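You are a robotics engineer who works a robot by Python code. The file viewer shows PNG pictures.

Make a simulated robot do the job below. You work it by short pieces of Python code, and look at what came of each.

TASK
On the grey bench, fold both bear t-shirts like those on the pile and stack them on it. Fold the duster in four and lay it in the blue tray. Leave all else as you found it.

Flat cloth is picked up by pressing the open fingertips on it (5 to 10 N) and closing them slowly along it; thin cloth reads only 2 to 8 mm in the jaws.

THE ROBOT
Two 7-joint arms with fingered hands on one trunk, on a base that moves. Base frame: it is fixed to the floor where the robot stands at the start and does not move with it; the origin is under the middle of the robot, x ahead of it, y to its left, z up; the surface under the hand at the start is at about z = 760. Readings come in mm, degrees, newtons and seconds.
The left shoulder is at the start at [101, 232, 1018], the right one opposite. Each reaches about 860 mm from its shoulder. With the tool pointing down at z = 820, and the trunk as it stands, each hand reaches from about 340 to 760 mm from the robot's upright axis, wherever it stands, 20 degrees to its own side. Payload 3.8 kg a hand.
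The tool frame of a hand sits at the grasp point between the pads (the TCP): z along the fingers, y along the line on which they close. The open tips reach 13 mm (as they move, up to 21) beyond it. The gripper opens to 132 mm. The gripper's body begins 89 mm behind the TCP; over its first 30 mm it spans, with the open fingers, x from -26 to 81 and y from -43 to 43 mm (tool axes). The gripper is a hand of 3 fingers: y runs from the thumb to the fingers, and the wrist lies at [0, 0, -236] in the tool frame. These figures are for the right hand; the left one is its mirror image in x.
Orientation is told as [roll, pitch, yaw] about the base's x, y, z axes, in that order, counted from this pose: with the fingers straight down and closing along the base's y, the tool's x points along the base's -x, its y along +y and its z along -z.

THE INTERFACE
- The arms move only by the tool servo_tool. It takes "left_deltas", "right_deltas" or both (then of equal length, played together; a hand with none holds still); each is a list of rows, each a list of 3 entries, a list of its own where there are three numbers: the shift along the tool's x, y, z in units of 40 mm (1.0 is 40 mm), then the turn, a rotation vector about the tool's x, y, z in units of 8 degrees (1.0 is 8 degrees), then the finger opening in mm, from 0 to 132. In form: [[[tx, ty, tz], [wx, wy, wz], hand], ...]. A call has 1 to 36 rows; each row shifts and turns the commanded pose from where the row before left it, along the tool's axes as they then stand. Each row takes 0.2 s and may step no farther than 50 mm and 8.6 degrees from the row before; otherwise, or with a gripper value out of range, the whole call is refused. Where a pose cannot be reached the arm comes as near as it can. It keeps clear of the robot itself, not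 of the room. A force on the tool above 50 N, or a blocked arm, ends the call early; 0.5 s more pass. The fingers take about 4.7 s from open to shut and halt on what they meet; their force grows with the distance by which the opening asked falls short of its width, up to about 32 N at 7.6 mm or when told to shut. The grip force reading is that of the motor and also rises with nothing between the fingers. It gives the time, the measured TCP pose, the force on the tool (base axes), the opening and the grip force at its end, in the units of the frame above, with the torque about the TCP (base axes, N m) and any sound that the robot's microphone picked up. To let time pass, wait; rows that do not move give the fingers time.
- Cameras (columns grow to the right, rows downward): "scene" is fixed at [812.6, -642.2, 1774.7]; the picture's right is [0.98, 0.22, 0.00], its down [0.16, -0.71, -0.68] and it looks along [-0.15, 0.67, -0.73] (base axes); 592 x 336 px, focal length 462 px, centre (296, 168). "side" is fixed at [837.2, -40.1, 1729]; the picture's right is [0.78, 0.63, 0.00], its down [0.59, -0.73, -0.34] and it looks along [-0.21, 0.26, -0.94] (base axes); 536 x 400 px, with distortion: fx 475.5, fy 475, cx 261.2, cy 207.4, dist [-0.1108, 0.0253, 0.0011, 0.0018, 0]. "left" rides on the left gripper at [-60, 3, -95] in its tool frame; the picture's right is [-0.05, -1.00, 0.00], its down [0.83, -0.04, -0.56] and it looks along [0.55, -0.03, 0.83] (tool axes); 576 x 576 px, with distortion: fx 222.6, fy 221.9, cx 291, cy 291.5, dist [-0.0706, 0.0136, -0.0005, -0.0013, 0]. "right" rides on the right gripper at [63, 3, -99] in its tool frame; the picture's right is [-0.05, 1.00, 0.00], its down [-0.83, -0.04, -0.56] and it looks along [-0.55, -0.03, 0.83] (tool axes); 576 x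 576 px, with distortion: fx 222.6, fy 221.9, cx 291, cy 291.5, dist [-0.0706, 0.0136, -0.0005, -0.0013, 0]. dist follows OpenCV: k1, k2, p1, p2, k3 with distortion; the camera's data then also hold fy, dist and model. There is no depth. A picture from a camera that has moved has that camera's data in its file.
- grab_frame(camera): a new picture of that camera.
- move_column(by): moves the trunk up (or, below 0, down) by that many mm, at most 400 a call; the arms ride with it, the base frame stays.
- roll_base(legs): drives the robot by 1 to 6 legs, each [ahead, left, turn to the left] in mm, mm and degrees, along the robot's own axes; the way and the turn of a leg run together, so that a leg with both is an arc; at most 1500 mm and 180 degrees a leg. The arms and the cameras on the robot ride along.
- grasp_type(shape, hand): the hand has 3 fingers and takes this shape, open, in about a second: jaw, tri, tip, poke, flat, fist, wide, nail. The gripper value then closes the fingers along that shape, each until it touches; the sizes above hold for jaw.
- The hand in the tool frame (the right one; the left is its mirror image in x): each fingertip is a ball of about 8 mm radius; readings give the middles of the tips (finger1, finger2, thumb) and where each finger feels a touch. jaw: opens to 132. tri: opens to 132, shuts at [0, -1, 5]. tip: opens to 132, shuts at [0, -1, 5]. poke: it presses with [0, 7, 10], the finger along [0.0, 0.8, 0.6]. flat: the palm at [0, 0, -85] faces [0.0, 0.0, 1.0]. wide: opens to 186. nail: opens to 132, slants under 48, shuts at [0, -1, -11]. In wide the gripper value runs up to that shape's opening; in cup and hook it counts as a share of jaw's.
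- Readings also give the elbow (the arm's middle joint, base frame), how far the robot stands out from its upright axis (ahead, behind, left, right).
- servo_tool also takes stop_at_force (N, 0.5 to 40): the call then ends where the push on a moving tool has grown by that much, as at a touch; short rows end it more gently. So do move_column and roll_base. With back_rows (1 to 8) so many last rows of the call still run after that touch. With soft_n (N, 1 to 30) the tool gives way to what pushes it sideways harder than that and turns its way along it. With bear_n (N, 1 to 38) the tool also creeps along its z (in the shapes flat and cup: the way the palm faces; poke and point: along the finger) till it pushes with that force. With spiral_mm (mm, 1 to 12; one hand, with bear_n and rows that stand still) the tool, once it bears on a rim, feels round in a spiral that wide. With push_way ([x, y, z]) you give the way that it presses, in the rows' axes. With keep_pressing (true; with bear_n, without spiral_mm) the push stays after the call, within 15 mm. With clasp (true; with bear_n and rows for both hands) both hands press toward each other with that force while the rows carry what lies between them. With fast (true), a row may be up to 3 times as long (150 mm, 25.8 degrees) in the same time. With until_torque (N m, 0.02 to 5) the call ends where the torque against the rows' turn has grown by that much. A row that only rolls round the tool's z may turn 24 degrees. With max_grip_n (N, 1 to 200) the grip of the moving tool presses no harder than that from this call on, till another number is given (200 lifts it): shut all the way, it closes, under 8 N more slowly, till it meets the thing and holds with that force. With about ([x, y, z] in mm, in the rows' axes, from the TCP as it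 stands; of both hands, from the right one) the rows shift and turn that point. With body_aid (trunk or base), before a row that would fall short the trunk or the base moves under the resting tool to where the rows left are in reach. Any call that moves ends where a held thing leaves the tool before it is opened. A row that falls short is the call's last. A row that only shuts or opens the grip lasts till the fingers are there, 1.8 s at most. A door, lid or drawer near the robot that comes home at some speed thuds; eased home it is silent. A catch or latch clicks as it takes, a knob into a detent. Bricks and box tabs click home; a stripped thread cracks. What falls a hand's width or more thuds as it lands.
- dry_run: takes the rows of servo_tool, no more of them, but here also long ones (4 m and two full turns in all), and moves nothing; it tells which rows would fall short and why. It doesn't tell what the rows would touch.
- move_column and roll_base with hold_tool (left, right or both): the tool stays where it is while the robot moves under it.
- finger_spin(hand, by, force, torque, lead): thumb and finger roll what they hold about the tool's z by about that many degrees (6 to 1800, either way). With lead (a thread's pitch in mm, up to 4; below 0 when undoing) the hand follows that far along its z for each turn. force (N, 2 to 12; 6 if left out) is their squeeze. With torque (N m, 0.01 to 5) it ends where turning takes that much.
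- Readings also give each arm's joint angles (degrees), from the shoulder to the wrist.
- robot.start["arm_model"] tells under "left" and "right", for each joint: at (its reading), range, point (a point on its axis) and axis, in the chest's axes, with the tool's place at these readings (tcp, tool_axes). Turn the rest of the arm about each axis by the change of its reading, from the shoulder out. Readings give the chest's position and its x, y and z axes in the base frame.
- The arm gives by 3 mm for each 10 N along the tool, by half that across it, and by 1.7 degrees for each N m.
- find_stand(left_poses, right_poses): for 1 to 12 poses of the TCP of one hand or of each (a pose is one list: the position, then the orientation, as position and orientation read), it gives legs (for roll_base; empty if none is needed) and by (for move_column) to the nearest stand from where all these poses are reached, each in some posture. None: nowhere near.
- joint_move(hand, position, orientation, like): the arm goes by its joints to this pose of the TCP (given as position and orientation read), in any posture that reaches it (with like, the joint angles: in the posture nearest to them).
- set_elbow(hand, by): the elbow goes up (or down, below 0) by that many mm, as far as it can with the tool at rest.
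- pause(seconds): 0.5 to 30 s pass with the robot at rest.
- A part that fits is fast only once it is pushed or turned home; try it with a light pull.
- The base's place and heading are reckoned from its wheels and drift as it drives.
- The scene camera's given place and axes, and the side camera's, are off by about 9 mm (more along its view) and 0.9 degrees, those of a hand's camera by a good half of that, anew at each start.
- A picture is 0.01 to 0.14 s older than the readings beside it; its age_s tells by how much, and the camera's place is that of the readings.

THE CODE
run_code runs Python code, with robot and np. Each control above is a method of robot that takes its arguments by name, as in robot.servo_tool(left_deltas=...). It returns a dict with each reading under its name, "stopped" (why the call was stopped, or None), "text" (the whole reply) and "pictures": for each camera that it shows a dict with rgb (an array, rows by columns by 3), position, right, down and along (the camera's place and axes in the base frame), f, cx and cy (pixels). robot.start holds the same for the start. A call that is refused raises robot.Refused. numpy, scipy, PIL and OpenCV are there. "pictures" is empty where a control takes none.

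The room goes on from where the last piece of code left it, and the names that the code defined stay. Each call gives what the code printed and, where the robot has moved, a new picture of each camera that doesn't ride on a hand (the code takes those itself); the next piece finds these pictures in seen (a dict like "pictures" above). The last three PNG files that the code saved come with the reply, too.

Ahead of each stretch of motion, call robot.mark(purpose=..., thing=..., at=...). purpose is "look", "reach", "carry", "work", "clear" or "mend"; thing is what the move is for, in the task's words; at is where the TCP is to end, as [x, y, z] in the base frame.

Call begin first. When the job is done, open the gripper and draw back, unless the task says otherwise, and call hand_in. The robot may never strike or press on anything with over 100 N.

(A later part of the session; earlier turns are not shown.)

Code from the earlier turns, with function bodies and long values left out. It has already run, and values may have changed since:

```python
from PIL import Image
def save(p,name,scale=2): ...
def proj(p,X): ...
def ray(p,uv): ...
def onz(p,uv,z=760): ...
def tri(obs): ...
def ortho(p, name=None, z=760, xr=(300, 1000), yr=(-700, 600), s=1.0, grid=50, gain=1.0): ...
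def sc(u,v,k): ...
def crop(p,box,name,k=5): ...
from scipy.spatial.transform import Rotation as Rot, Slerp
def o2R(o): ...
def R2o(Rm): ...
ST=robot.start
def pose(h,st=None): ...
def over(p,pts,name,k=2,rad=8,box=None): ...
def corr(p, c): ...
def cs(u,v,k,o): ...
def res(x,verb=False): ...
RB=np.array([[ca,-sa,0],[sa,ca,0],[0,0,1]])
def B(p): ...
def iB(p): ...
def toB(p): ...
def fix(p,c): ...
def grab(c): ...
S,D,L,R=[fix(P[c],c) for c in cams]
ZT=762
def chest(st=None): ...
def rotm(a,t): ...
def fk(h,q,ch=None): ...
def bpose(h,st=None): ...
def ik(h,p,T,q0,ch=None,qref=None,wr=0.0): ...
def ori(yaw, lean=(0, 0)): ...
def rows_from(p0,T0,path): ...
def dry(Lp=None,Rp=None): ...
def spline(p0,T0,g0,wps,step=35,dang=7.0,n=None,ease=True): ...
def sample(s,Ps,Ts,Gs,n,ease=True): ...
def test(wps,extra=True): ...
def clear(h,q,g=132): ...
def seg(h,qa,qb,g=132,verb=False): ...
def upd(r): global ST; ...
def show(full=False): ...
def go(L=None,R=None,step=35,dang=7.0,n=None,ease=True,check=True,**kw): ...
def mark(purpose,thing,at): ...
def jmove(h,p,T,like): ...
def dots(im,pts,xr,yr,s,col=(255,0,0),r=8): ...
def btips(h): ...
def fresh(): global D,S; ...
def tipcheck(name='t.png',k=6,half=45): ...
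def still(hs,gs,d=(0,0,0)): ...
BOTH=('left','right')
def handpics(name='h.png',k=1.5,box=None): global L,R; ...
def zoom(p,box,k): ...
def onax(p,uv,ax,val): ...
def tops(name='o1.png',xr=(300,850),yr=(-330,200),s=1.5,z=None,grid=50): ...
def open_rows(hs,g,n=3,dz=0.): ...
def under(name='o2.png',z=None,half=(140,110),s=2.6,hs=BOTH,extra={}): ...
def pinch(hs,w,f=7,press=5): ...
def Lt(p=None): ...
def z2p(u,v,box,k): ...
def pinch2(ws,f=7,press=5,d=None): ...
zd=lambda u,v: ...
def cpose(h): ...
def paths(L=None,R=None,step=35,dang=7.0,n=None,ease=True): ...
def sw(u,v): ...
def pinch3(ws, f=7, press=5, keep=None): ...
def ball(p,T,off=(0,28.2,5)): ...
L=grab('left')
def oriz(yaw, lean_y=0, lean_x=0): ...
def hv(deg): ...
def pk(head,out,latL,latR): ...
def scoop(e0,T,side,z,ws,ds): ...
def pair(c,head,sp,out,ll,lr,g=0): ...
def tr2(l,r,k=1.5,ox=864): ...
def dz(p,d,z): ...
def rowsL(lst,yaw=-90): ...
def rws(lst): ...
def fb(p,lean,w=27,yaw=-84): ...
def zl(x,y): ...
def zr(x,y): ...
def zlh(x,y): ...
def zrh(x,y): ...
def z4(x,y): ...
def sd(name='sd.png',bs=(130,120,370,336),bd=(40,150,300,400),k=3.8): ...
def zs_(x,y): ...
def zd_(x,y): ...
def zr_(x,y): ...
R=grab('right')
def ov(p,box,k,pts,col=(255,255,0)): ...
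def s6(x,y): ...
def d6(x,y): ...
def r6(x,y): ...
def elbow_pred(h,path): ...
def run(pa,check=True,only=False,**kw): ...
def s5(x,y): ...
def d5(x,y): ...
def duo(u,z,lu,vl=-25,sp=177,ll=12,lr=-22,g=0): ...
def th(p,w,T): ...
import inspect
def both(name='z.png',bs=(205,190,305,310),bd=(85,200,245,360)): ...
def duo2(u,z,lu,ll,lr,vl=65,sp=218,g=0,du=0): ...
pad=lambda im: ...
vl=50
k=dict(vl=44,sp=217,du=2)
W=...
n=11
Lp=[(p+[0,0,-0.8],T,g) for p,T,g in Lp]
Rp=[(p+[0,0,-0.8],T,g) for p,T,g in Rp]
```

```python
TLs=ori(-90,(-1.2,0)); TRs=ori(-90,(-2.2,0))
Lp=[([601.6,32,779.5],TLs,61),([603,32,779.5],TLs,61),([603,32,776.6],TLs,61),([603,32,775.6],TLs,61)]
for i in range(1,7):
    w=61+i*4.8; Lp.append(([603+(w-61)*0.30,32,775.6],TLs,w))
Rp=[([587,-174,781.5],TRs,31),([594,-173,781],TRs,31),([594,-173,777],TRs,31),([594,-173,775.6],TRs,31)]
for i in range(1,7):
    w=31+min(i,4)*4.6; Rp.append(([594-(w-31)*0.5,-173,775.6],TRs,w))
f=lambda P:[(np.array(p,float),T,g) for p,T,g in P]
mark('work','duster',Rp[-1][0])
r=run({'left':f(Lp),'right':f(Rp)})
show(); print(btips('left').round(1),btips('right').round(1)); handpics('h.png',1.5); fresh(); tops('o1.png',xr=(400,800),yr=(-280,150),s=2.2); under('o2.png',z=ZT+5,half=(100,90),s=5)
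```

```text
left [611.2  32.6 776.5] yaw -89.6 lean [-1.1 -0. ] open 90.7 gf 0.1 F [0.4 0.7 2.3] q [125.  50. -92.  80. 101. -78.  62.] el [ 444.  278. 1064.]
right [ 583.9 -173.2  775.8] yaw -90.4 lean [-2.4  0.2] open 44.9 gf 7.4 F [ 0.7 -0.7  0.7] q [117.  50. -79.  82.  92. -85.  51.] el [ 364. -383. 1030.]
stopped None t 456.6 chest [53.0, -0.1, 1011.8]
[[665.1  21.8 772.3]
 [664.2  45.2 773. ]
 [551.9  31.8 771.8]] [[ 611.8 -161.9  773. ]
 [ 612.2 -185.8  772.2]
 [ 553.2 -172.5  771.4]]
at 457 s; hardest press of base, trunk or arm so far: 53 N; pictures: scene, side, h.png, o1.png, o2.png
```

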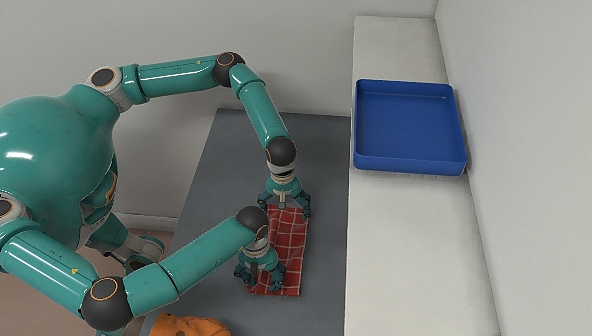

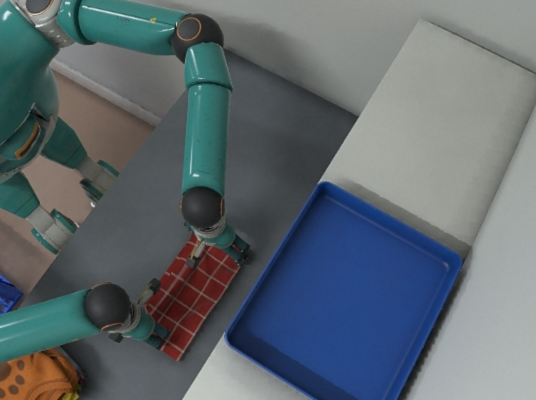

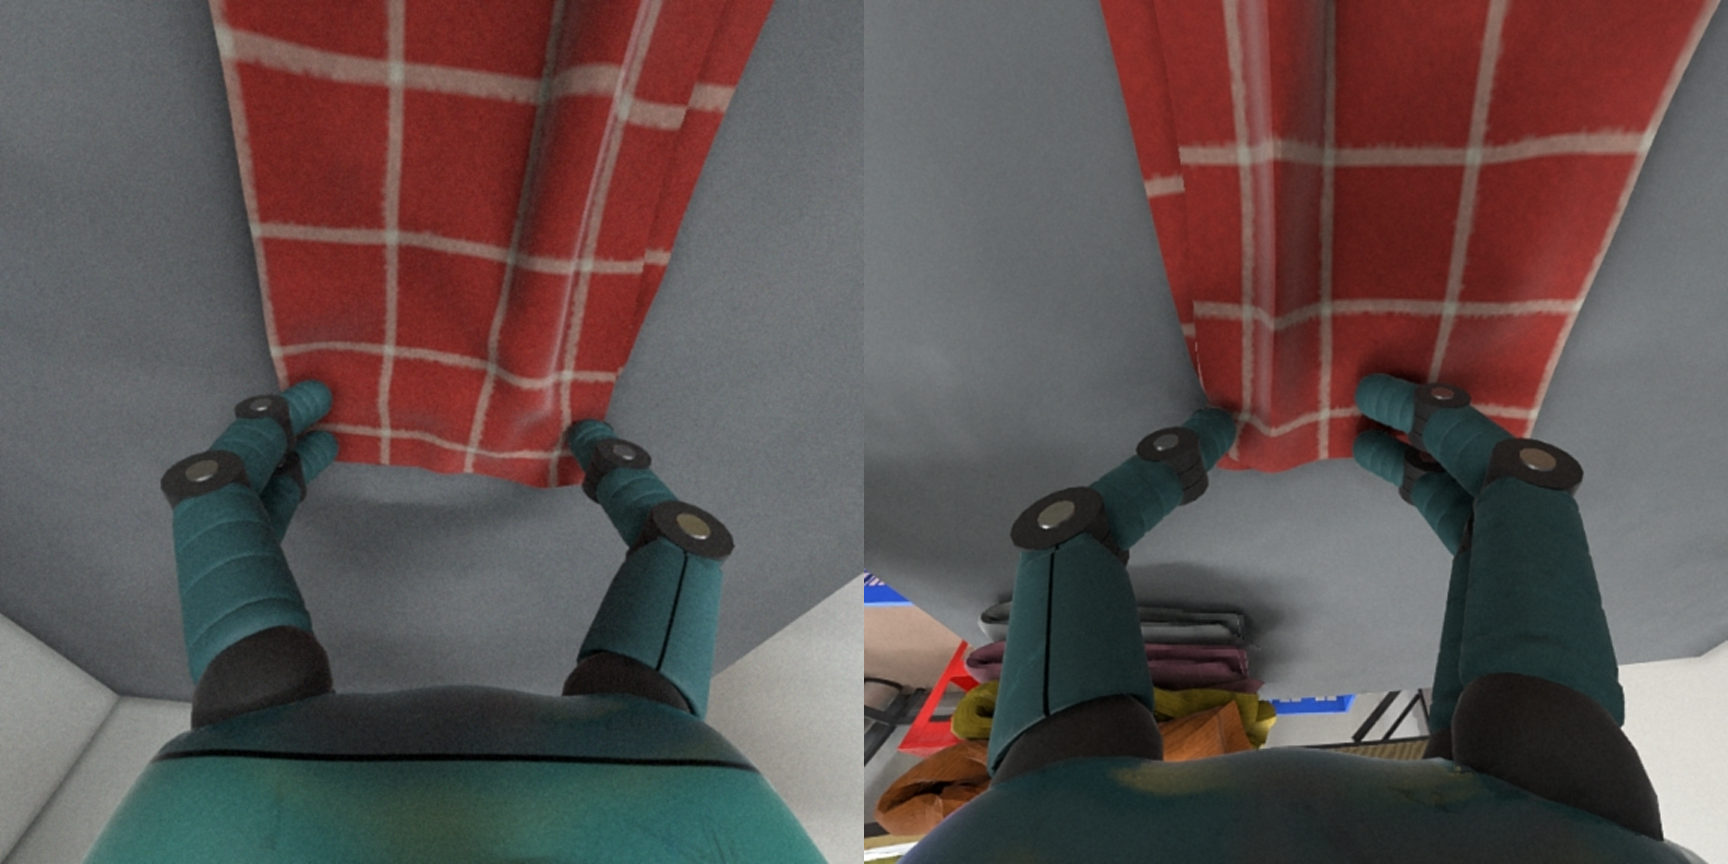

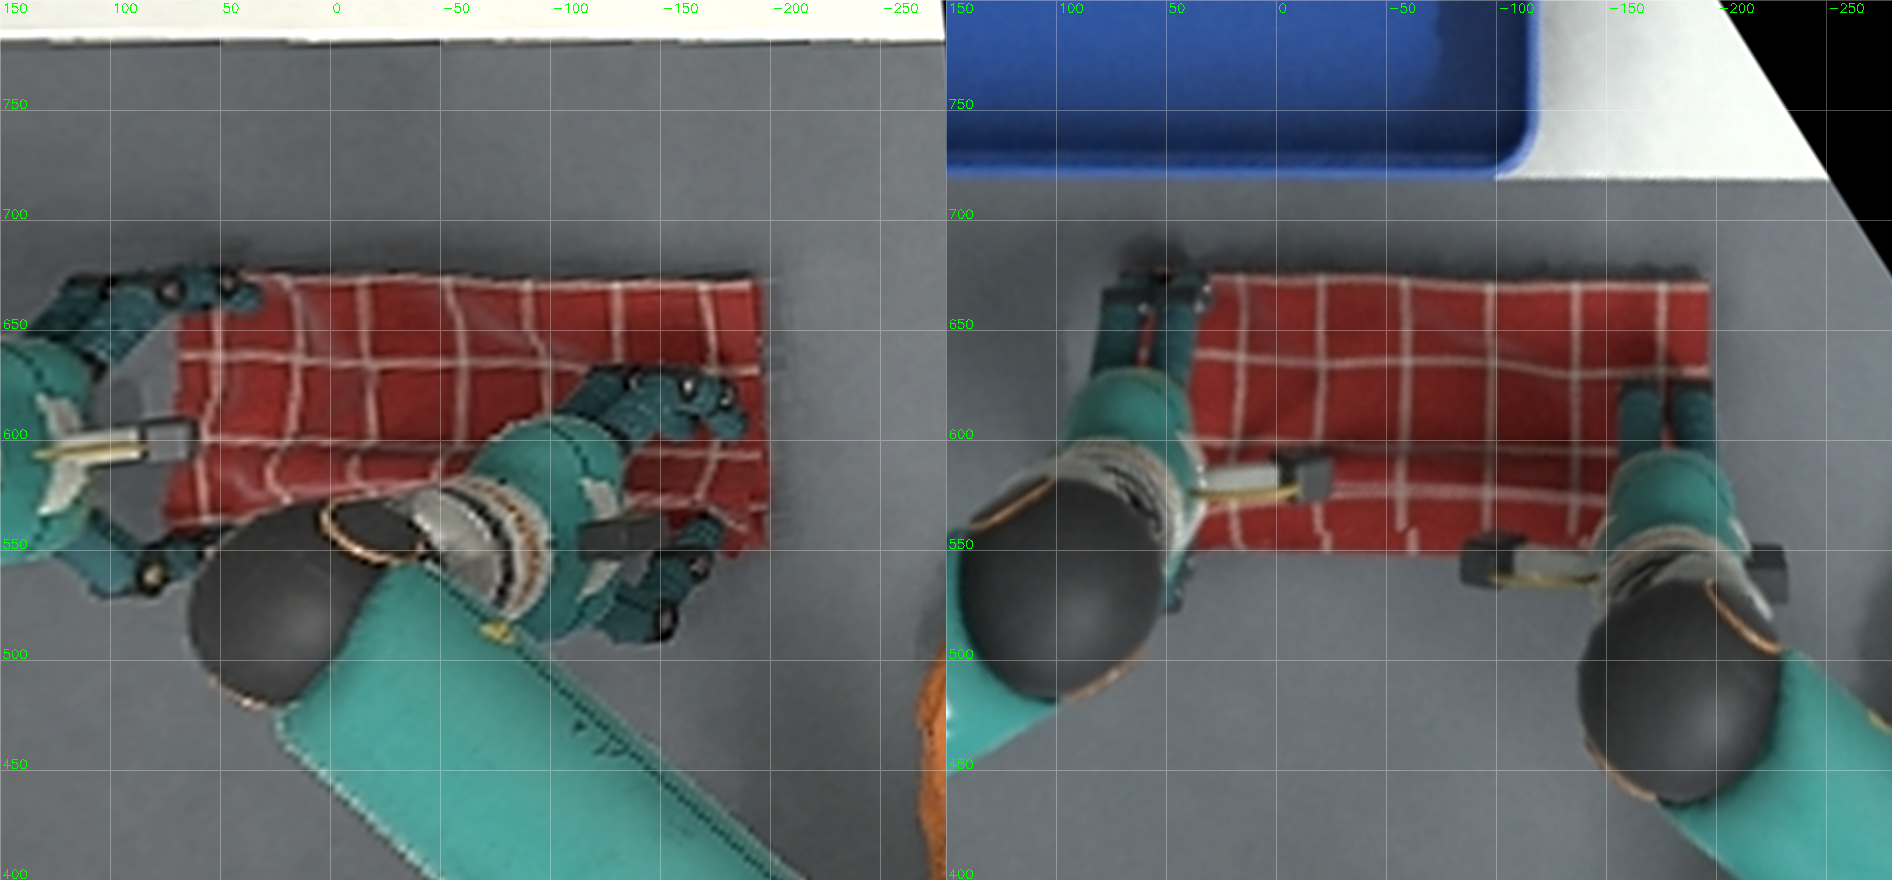

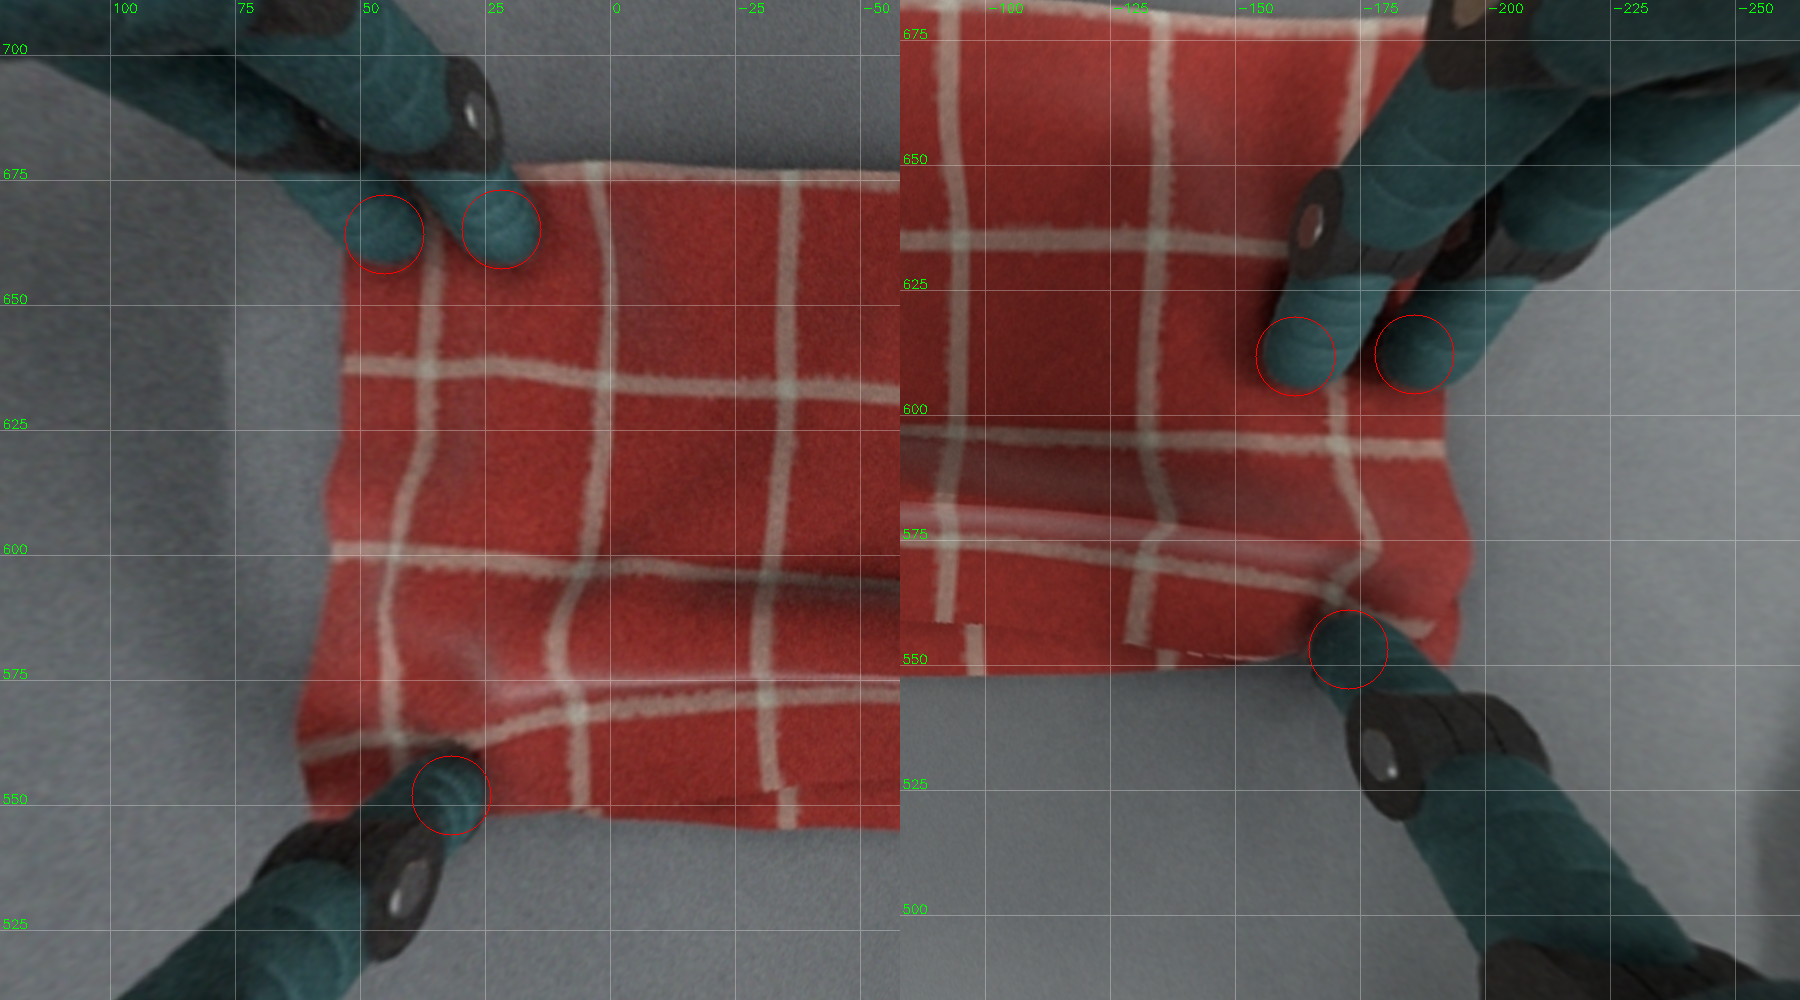

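```python
def fs(Ls,Rs):
    cv=lambda P:[[float(x) for x in B(p)]+[float(x) for x in R2o(RB@T)] for p,T,g in P]
    try:
        r=robot.find_stand(left_poses=cv(Ls),right_poses=cv(Rs))
    except Exception as e:
        return str(e)
    return {k:v for k,v in r.items() if k in('legs','by','text')}
V1=[pair([935,-6,1265],0,92,40,9,9),pair([890,-6,1205],0,92,40,9,9),pair([835,-6,1152],0,92,35,9,9)]
print('V1',fs([a for a,b in V1],[b for a,b in V1]))
V1b=[pair([935,-6,1265],0,92,55,9,9),pair([890,-6,1205],0,92,48,9,9),pair([840,-6,1152],0,92,40,9,9)]
print('V1b',fs([a for a,b in V1b],[b for a,b in V1b]))
V2=[pair([868,-100,1265],-90,92,20,-28,46),pair([868,-30,1205],-90,92,20,-28,46),pair([868,45,1152],-90,92,20,-25,43)]
print('V2',fs([a for a,b in V2],[b for a,b in V2]))
V0=[pair([614,-65,777],-90,92,0,7,7)]
print('V0',fs([a for a,b in V0],[b for a,b in V0]))
print('V0+V1',fs([a for a,b in V0+V1],[b for a,b in V0+V1]))
```

```text
V1 {'text': 'legs: [[300.0, 75.0, 0.0]]\nby: 100.0', 'legs': [[300.0, 75.0, 0.0]], 'by': 100.0}
V1b {'text': 'legs: [[300.0, 75.0, 0.0]]\nby: 100.0', 'legs': [[300.0, 75.0, 0.0]], 'by': 100.0}
V2 {'text': 'legs: None\nby: None', 'legs': None, 'by': None}
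V0 {'text': 'legs: [[150.0, 0.0, 0.0]]\nby: 0.0', 'legs': [[150.0, 0.0, 0.0]], 'by': 0.0}
V0+V1 {'text': 'legs: [[300.0, 75.0, 0.0]]\nby: 100.0', 'legs': [[300.0, 75.0, 0.0]], 'by': 100.0}
at 457 s; hardest press of base, trunk or arm so far: 53 N; pictures: scene, side
```

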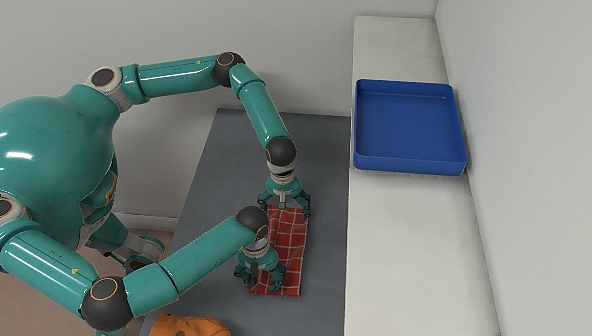

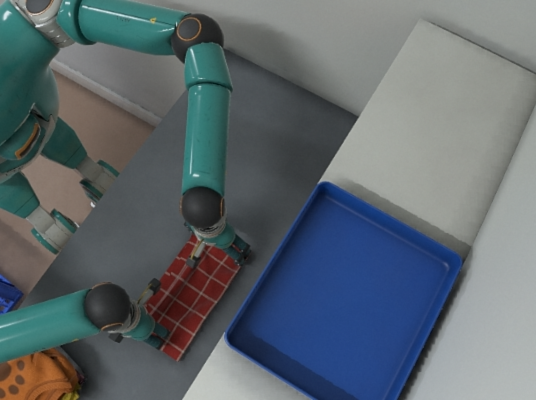

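```python
fresh()
a1=np.clip(zoom(S,(0,70,230,336),4)*1.5,0,255).astype(np.uint8); a2=np.clip(zoom(D,(0,0,230,330),3.3)*1.6,0,255).astype(np.uint8)
H=max(a1.shape[0],a2.shape[0]); pad=lambda im:np.pad(im,((0,H-im.shape[0]),(0,0),(0,0)))
Image.fromarray(np.hstack([pad(a1),pad(a2)])).save('z.png')
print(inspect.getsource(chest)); print(S['position'],D['position'])
print(robot.start['text'][:2500])
```

```text
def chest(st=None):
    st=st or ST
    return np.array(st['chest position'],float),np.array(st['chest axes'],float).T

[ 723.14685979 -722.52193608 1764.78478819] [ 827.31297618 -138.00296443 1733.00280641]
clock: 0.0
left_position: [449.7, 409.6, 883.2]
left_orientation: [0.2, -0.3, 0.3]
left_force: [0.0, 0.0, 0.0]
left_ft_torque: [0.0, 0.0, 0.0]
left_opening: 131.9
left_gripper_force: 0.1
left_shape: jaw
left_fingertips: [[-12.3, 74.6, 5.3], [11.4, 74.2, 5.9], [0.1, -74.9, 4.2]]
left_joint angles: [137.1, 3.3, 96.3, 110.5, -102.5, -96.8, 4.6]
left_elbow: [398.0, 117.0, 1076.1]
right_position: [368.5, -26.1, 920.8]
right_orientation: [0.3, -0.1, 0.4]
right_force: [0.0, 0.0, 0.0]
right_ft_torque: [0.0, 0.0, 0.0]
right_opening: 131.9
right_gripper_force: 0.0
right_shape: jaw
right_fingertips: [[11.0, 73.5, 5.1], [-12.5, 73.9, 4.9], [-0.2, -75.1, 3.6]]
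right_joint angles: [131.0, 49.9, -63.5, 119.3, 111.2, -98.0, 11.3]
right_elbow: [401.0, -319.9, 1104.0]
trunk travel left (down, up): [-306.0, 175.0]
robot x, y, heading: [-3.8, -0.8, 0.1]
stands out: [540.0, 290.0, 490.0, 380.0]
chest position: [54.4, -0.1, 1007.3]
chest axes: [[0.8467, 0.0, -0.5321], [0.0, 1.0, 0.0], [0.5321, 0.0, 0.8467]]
at 457 s; hardest press of base, trunk or arm so far: 53 N; pictures: z.png
```

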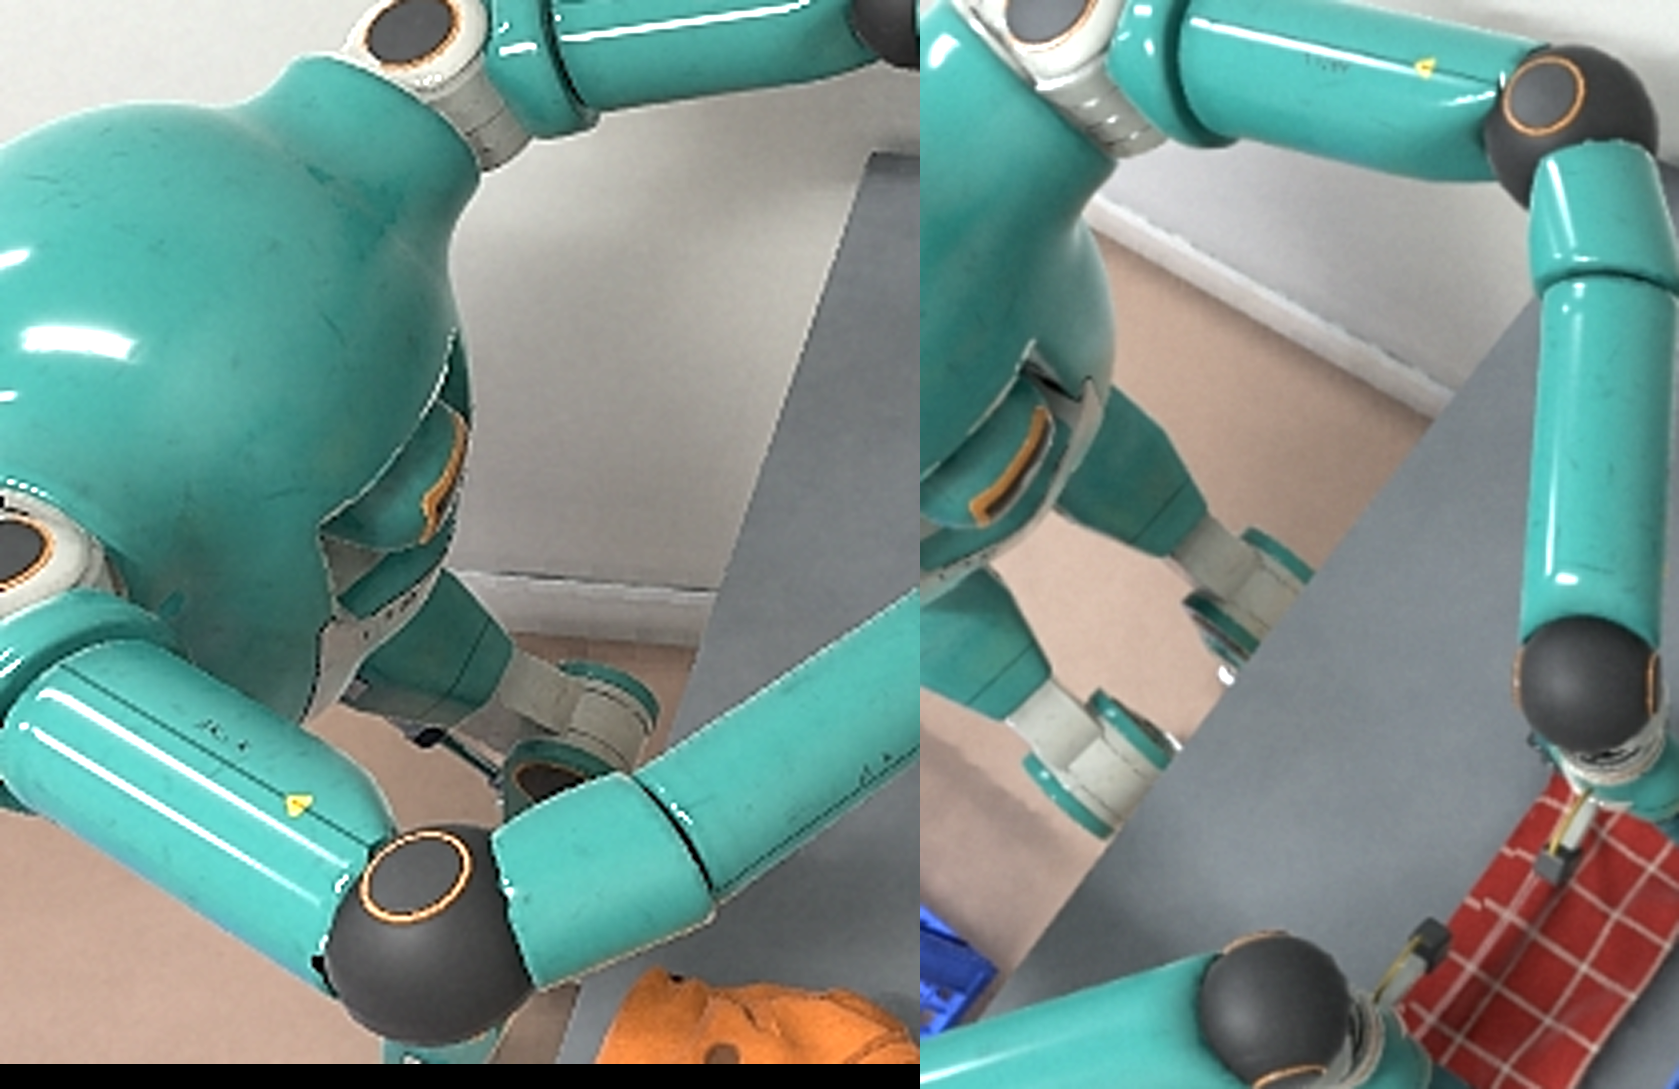

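```python
print('left knee outer disc top',tri([(S,np.array([592/4,70+668/4])),(D,np.array([(1262-920)/3.3,538/3.3]))]))
print('left knee inner disc',tri([(S,np.array([552/4,70+778/4])),(D,np.array([(1212-920)/3.3,632/3.3]))]))
for z in (20,60): print('toes',z,onz(D,np.array([(1228-920)/3.3,675/3.3]),z),onz(D,np.array([(1175-920)/3.3,742/3.3]),z))
for z in (350,400,450): print('knee front',z,onz(S,np.array([657/4,70+715/4]),z))
print('chest front',tri([(S,np.array([462/4,70+440/4])),(D,np.array([(1042-920)/3.3,420/3.3]))]))
Image.fromarray(np.clip(zoom(D,(20,140,140,270),8)*1.8,0,255).astype(np.uint8)).save('z.png')
```

```text
left knee outer disc top (array([123.45083446, 129.96060519, 469.97022127]), [array([-1.6, -1. ]), array([1.4, 1.6])])
left knee inner disc (array([114.47648729,  41.25847058, 432.0136007 ]), [array([-0.1, -0.1]), array([0.1, 0.1])])
toes 20 [-60.68030661  65.17374568  20.        ] [-62.95149505 -33.93837358  20.        ]
toes 60 [-39.94494577  60.42940529  60.        ] [-42.16310012 -36.36836588  60.        ]
knee front 350 [150.20663029 161.32077317 350.        ]
knee front 400 [170.45494771 130.08483126 400.        ]
knee front 450 [190.70326513  98.84888935 450.        ]
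chest front (array([163.49978203,  37.62555355, 864.34688668]), [array([-1.2, -0.9]), array([1.2, 1.4])])
at 457 s; hardest press of base, trunk or arm so far: 53 N; pictures: z.png
```

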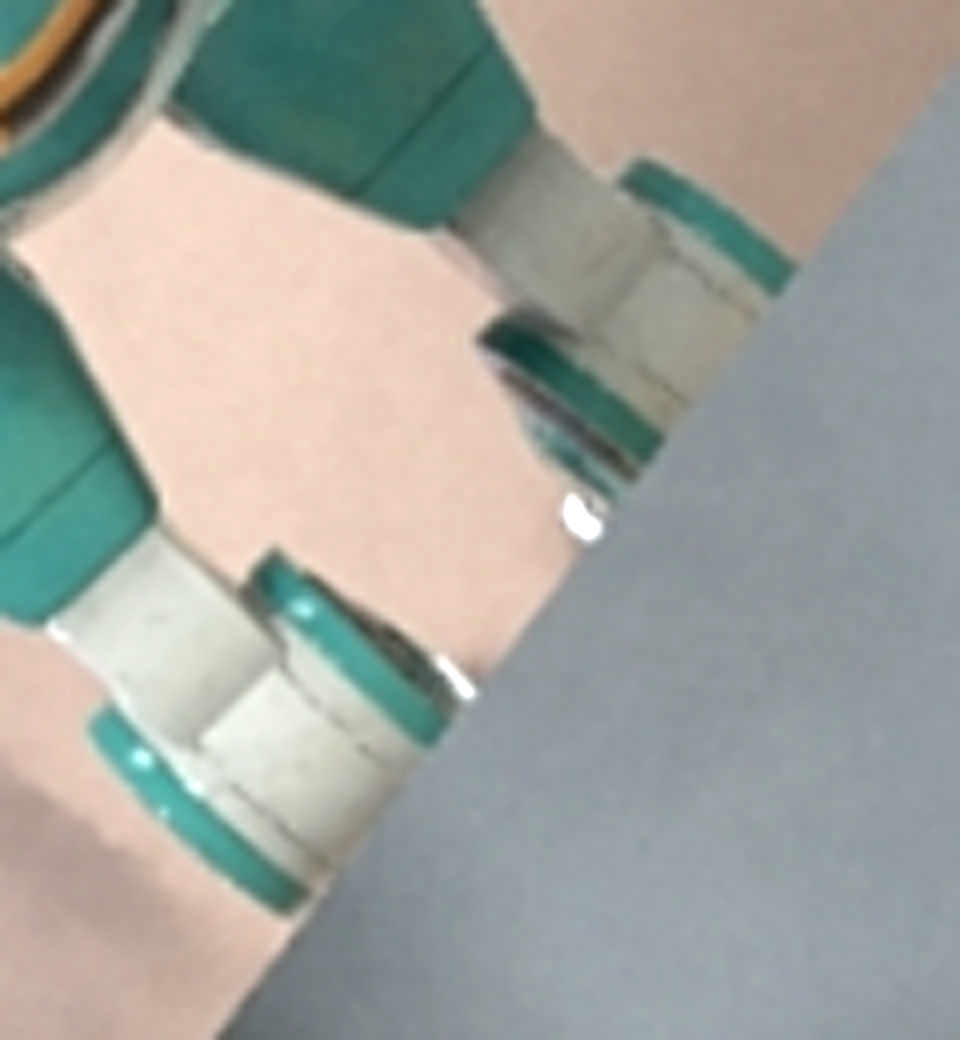

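```python
def chest_after(d,turn=6.9):
    c,C=chest(); b0=np.array(list(ST['robot x, y, heading'][:2])+[0.]); Rz=Rot.from_euler('z',turn,degrees=True).as_matrix()
    disp=d*hv(turn/2)
    return Rz@(c-b0)+b0+disp,Rz@C
ch=chest_after(125)
def chain(W,ch,q0=None):
    q={h:np.array(ST[h+'_joint angles']) for h in BOTH} if q0 is None else dict(q0)
    for w in W:
        o=''
        for h,ps in zip(BOTH,w):
            q[h],e,ea,pts=ik(h,np.array(ps[0],float),ps[1],q[h],ch)
            o+=' | %s %s e%.0f/%.0f el %s'%(h[0],q[h].round(0),e,ea,pts[3].round(0))
        print(o)
    return q
Wt=[pair([617,-20,820],-45,150,0,10,10),pair([617,-64,777],-90,86,0,10,10),pair([617,-64,930],-80,86,5,10,10),pair([620,-40,1050],-45,86,20,10,10),pair([640,-15,1180],-10,86,40,10,10),pair([700,-6,1270],0,86,52,10,10),pair([790,-6,1295],0,86,60,10,10),pair([915,-6,1255],0,86,70,10,10),pair([885,-6,1205],0,86,56,10,10),pair([850,-6,1160],0,86,42,10,10),pair([835,-6,1185],0,86,38,10,10)]
q=chain(Wt,ch)
```

```text
| l [125.  47. -83.  83. 109. -83.  17.] e0/0 el [ 536.  302. 1067.] | r [119.  62. -75. 125.  91. -81. -45.] e0/0 el [ 504. -399. 1061.]
 | l [125.  24. -83.  62. 105. -89. -26.] e0/0 el [ 545.  180. 1033.] | r [118.  54. -80. 121.  82. -85.   5.] e0/0 el [ 525. -361. 1041.]
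 | l [135.  32. -76.  64. 114. -97. -15.] e0/0 el [ 536.  208. 1109.] | r [134.  56. -71. 115. 101. -98. -10.] e0/0 el [ 509. -355. 1126.]
 | l [143.  53. -71.  87. 115. -85.  25.] e0/0 el [ 500.  318. 1166.] | r [ 146.   53.  -66.  106.  101. -111.  -49.] e0/0 el [ 492. -328. 1182.]
 | l [161.  61. -74.  97. 100. -86.  66.] e0/0 el [ 439.  345. 1236.] | r [ 153.   55.  -60.   98.   88. -107.  -94.] e0/0 el [ 467. -332. 1217.]
 | l [167.  54. -78.  82.  88. -88.  66.] e0/0 el [ 429.  307. 1264.] | r [ 157.   52.  -60.   82.   78.  -98. -117.] e0/0 el [ 462. -316. 1231.]
 | l [163.  48. -80.  67.  80. -78.  56.] e0/0 el [ 450.  275. 1253.] | r [ 155.   47.  -63.   67.   69.  -85. -127.] e0/0 el [ 475. -288. 1224.]
 | l [153.  41. -84.  51.  69. -57.  53.] e0/0 el [ 492.  240. 1207.] | r [ 147.   40.  -67.   51.   58.  -63. -132.] e0/0 el [ 507. -257. 1180.]
 | l [153.  42. -82.  53.  79. -68.  49.] e0/0 el [ 492.  246. 1205.] | r [ 146.   41.  -65.   53.   67.  -74. -134.] e0/0 el [ 508. -262. 1178.]
 | l [152.  42. -80.  53.  88. -78.  47.] e0/0 el [ 495.  247. 1200.] | r [ 145.   41.  -64.   53.   76.  -85. -135.] e0/0 el [ 510. -262. 1174.]
 | l [155.  38. -79.  43.  92. -84.  41.] e0/0 el [ 487.  223. 1214.] | r [ 150.   37.  -63.   43.   79.  -90. -141.] e0/0 el [ 499. -238. 1194.]
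at 457 s; hardest press of base, trunk or arm so far: 53 N; pictures: none, as the robot has not moved
```

```python
Lp=[([611,32,790],ori(-90,(-1,0)),90),([618,22,815],ori(-100,(-1,2)),78),([632,0,835],ori(-125,(0,6)),55)]
Rp=[([584,-173,790],ori(-90,(-2,0)),45),([580,-165,815],ori(-80,(-3,-2)),44),([572,-145,835],ori(-55,(-6,-5)),41)]
mark('clear','duster',Rp[-1][0])
r=go(L=Lp,R=Rp,step=22)
show(); fresh(); S0,D0=S,D; handpics('h.png',1.5); L0,R0_=L,R
tops('o1.png',xr=(400,800),yr=(-280,150),s=2.2)
```

```text
left [632.1   0.2 834.7] yaw -124.9 lean [-0.2  6.3] open 52.6 gf 0.1 F [-0.2  0.5  0.5] q [127.  47. -86.  70. 106. -82.  21.] el [ 445.  259. 1076.]
right [ 572.9 -144.9  834.8] yaw -54.7 lean [-6.2 -5. ] open 41.8 gf 0.0 F [ 1.2 -1.  -0.3] q [121.  53. -75.  89.  94. -84.  20.] el [ 356. -396. 1056.]
stopped None t 458.9 chest [53.2, -0.1, 1012.1]
at 459 s; hardest press of base, trunk or arm so far: 53 N; pictures: scene, side, h.png, o1.png
```

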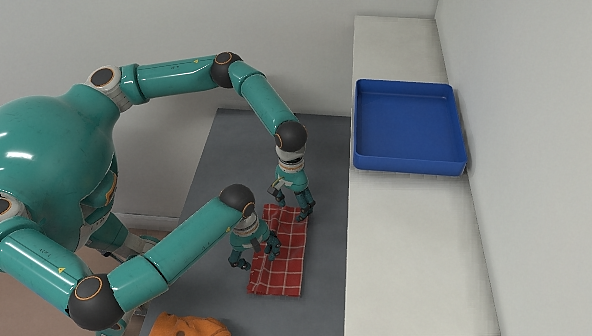

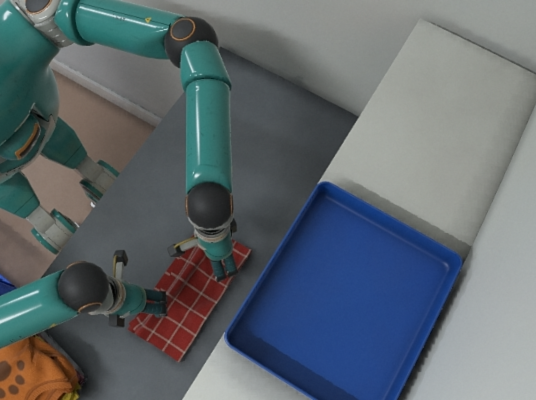

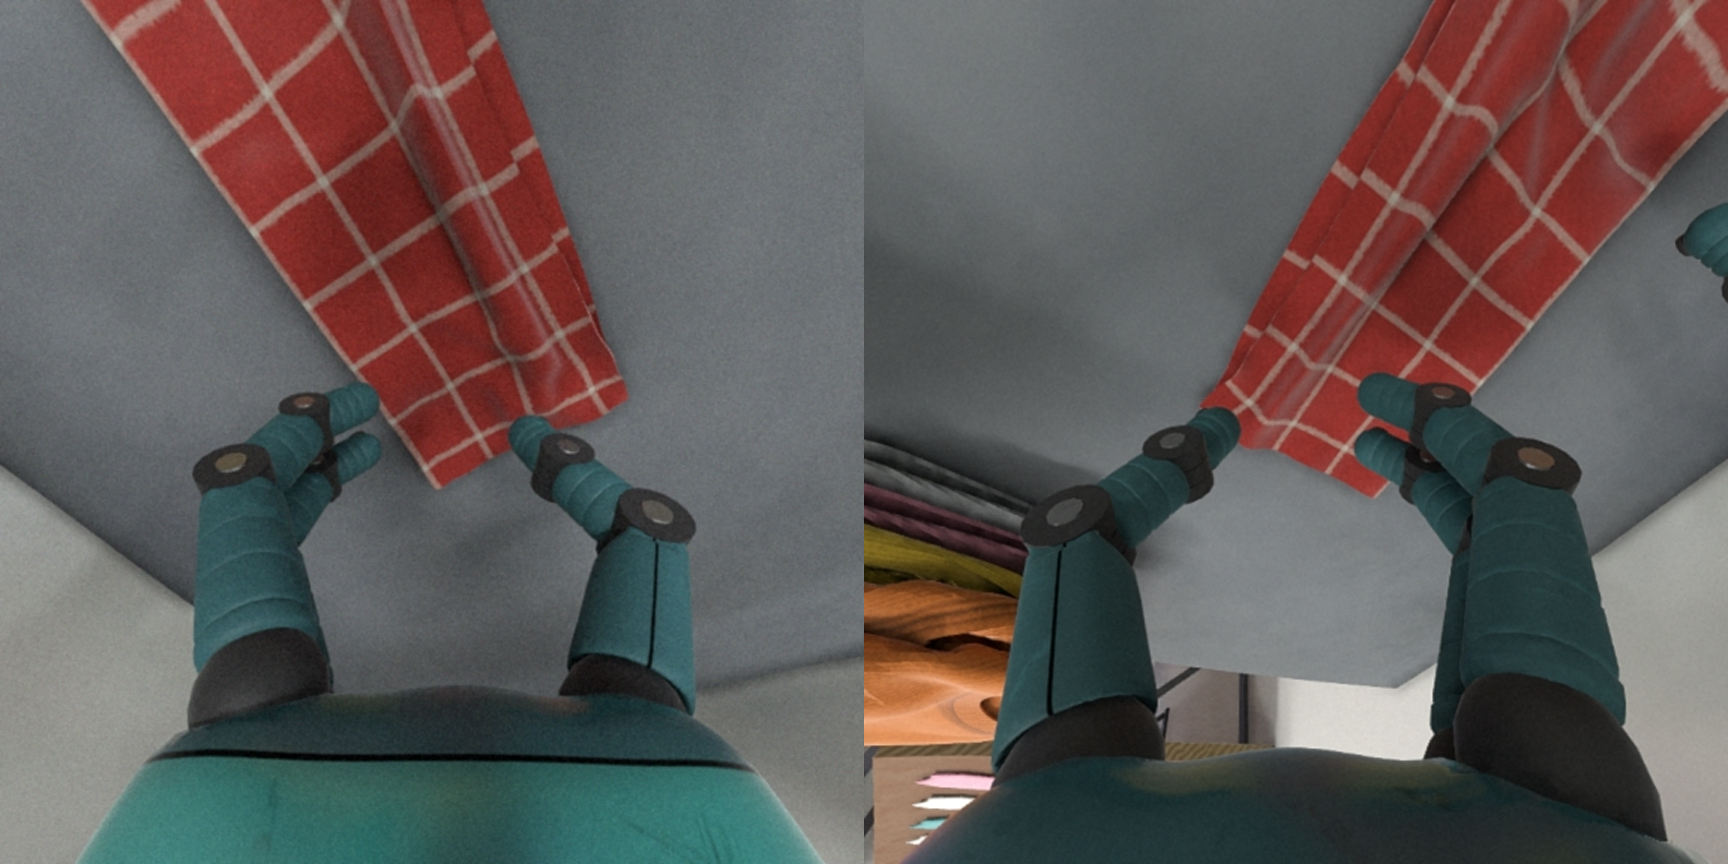

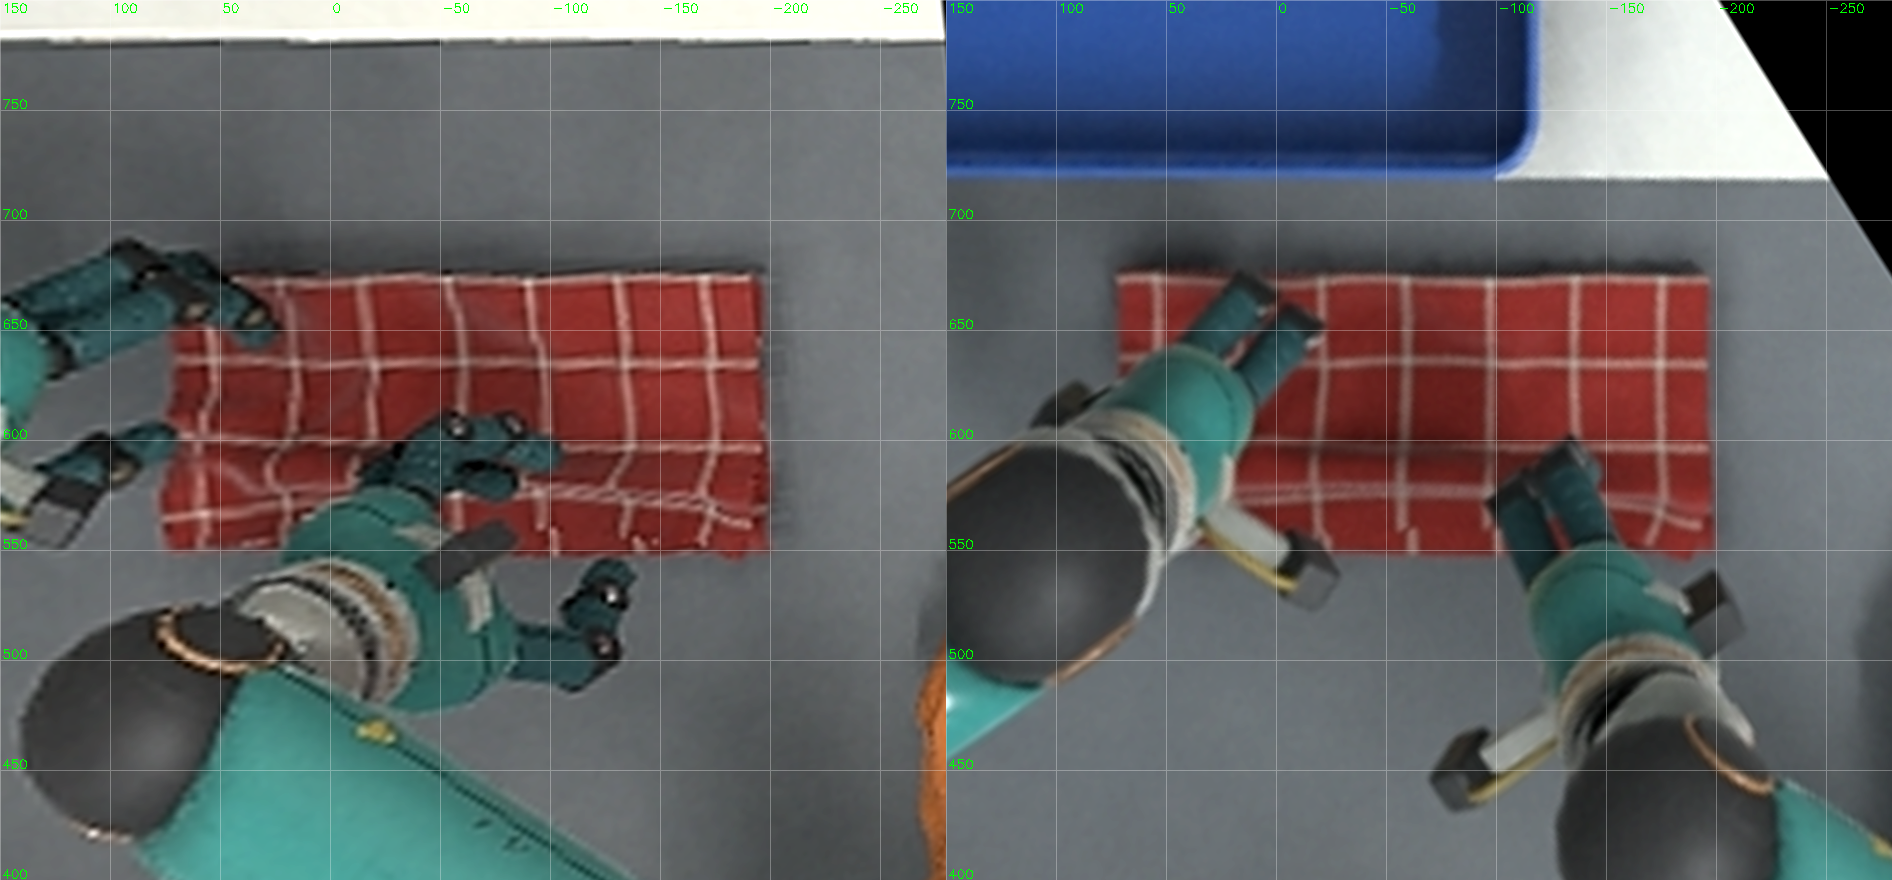

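```python
mark('reach','duster',bpose('right')[0])
r=upd(robot.roll_base(legs=[[125,0,6.9]],hold_tool='both'))
show(); print(ST['robot x, y, heading']); print('\n'.join(l for l in r['text'].split('\n') if not l.startswith(('left_','right_'))))
fresh(); handpics('h.png',1.5)
ims=[]
for p0,p1 in ((L0,L),(R0_,R)):
    a=ortho(p0,None,z=ZT+4,xr=(530,700),yr=(-220,90),s=3,grid=25); b=ortho(p1,None,z=ZT+4,xr=(530,700),yr=(-220,90),s=3,grid=25)
    ims.append(np.vstack([a,b]))
Image.fromarray(np.hstack(ims)).save('o2.png')
```

```text
left [630.5  -2.9 835.2] yaw -125.3 lean [-0.   6.2] open 54.4 gf 0.1 F [-0.1  0.3  0.3] q [130.  49. -85.  97. 104. -79.  40.] el [ 531.  304. 1091.]
right [ 571.  -147.1  834.9] yaw -54.9 lean [-6.  -4.8] open 41.8 gf 0.0 F [ 0.8 -0.6 -0.2] q [119.  74. -73. 126.  96. -83.  44.] el [ 462. -454. 1070.]
stopped None t 462.1 chest [176.8, 13.3, 1009.4]
[119.4, 9.3, 6.7]
clock: 462.1
trunk travel left (down, up): [-308.0, 173.0]
robot x, y, heading: [119.4, 9.3, 6.7]
stands out: [580.0, 290.0, 380.0, 510.0]
chest position: [176.8, 13.3, 1009.4]
chest axes: [[0.8423, 0.0977, -0.53], [-0.1153, 0.9933, 0.0], [0.5265, 0.0611, 0.848]]
hardest press of base, trunk or arm so far: 53 N
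stops so far: 1
at 462 s; hardest press of base, trunk or arm so far: 53 N; pictures: scene, side, h.png, o2.png
```

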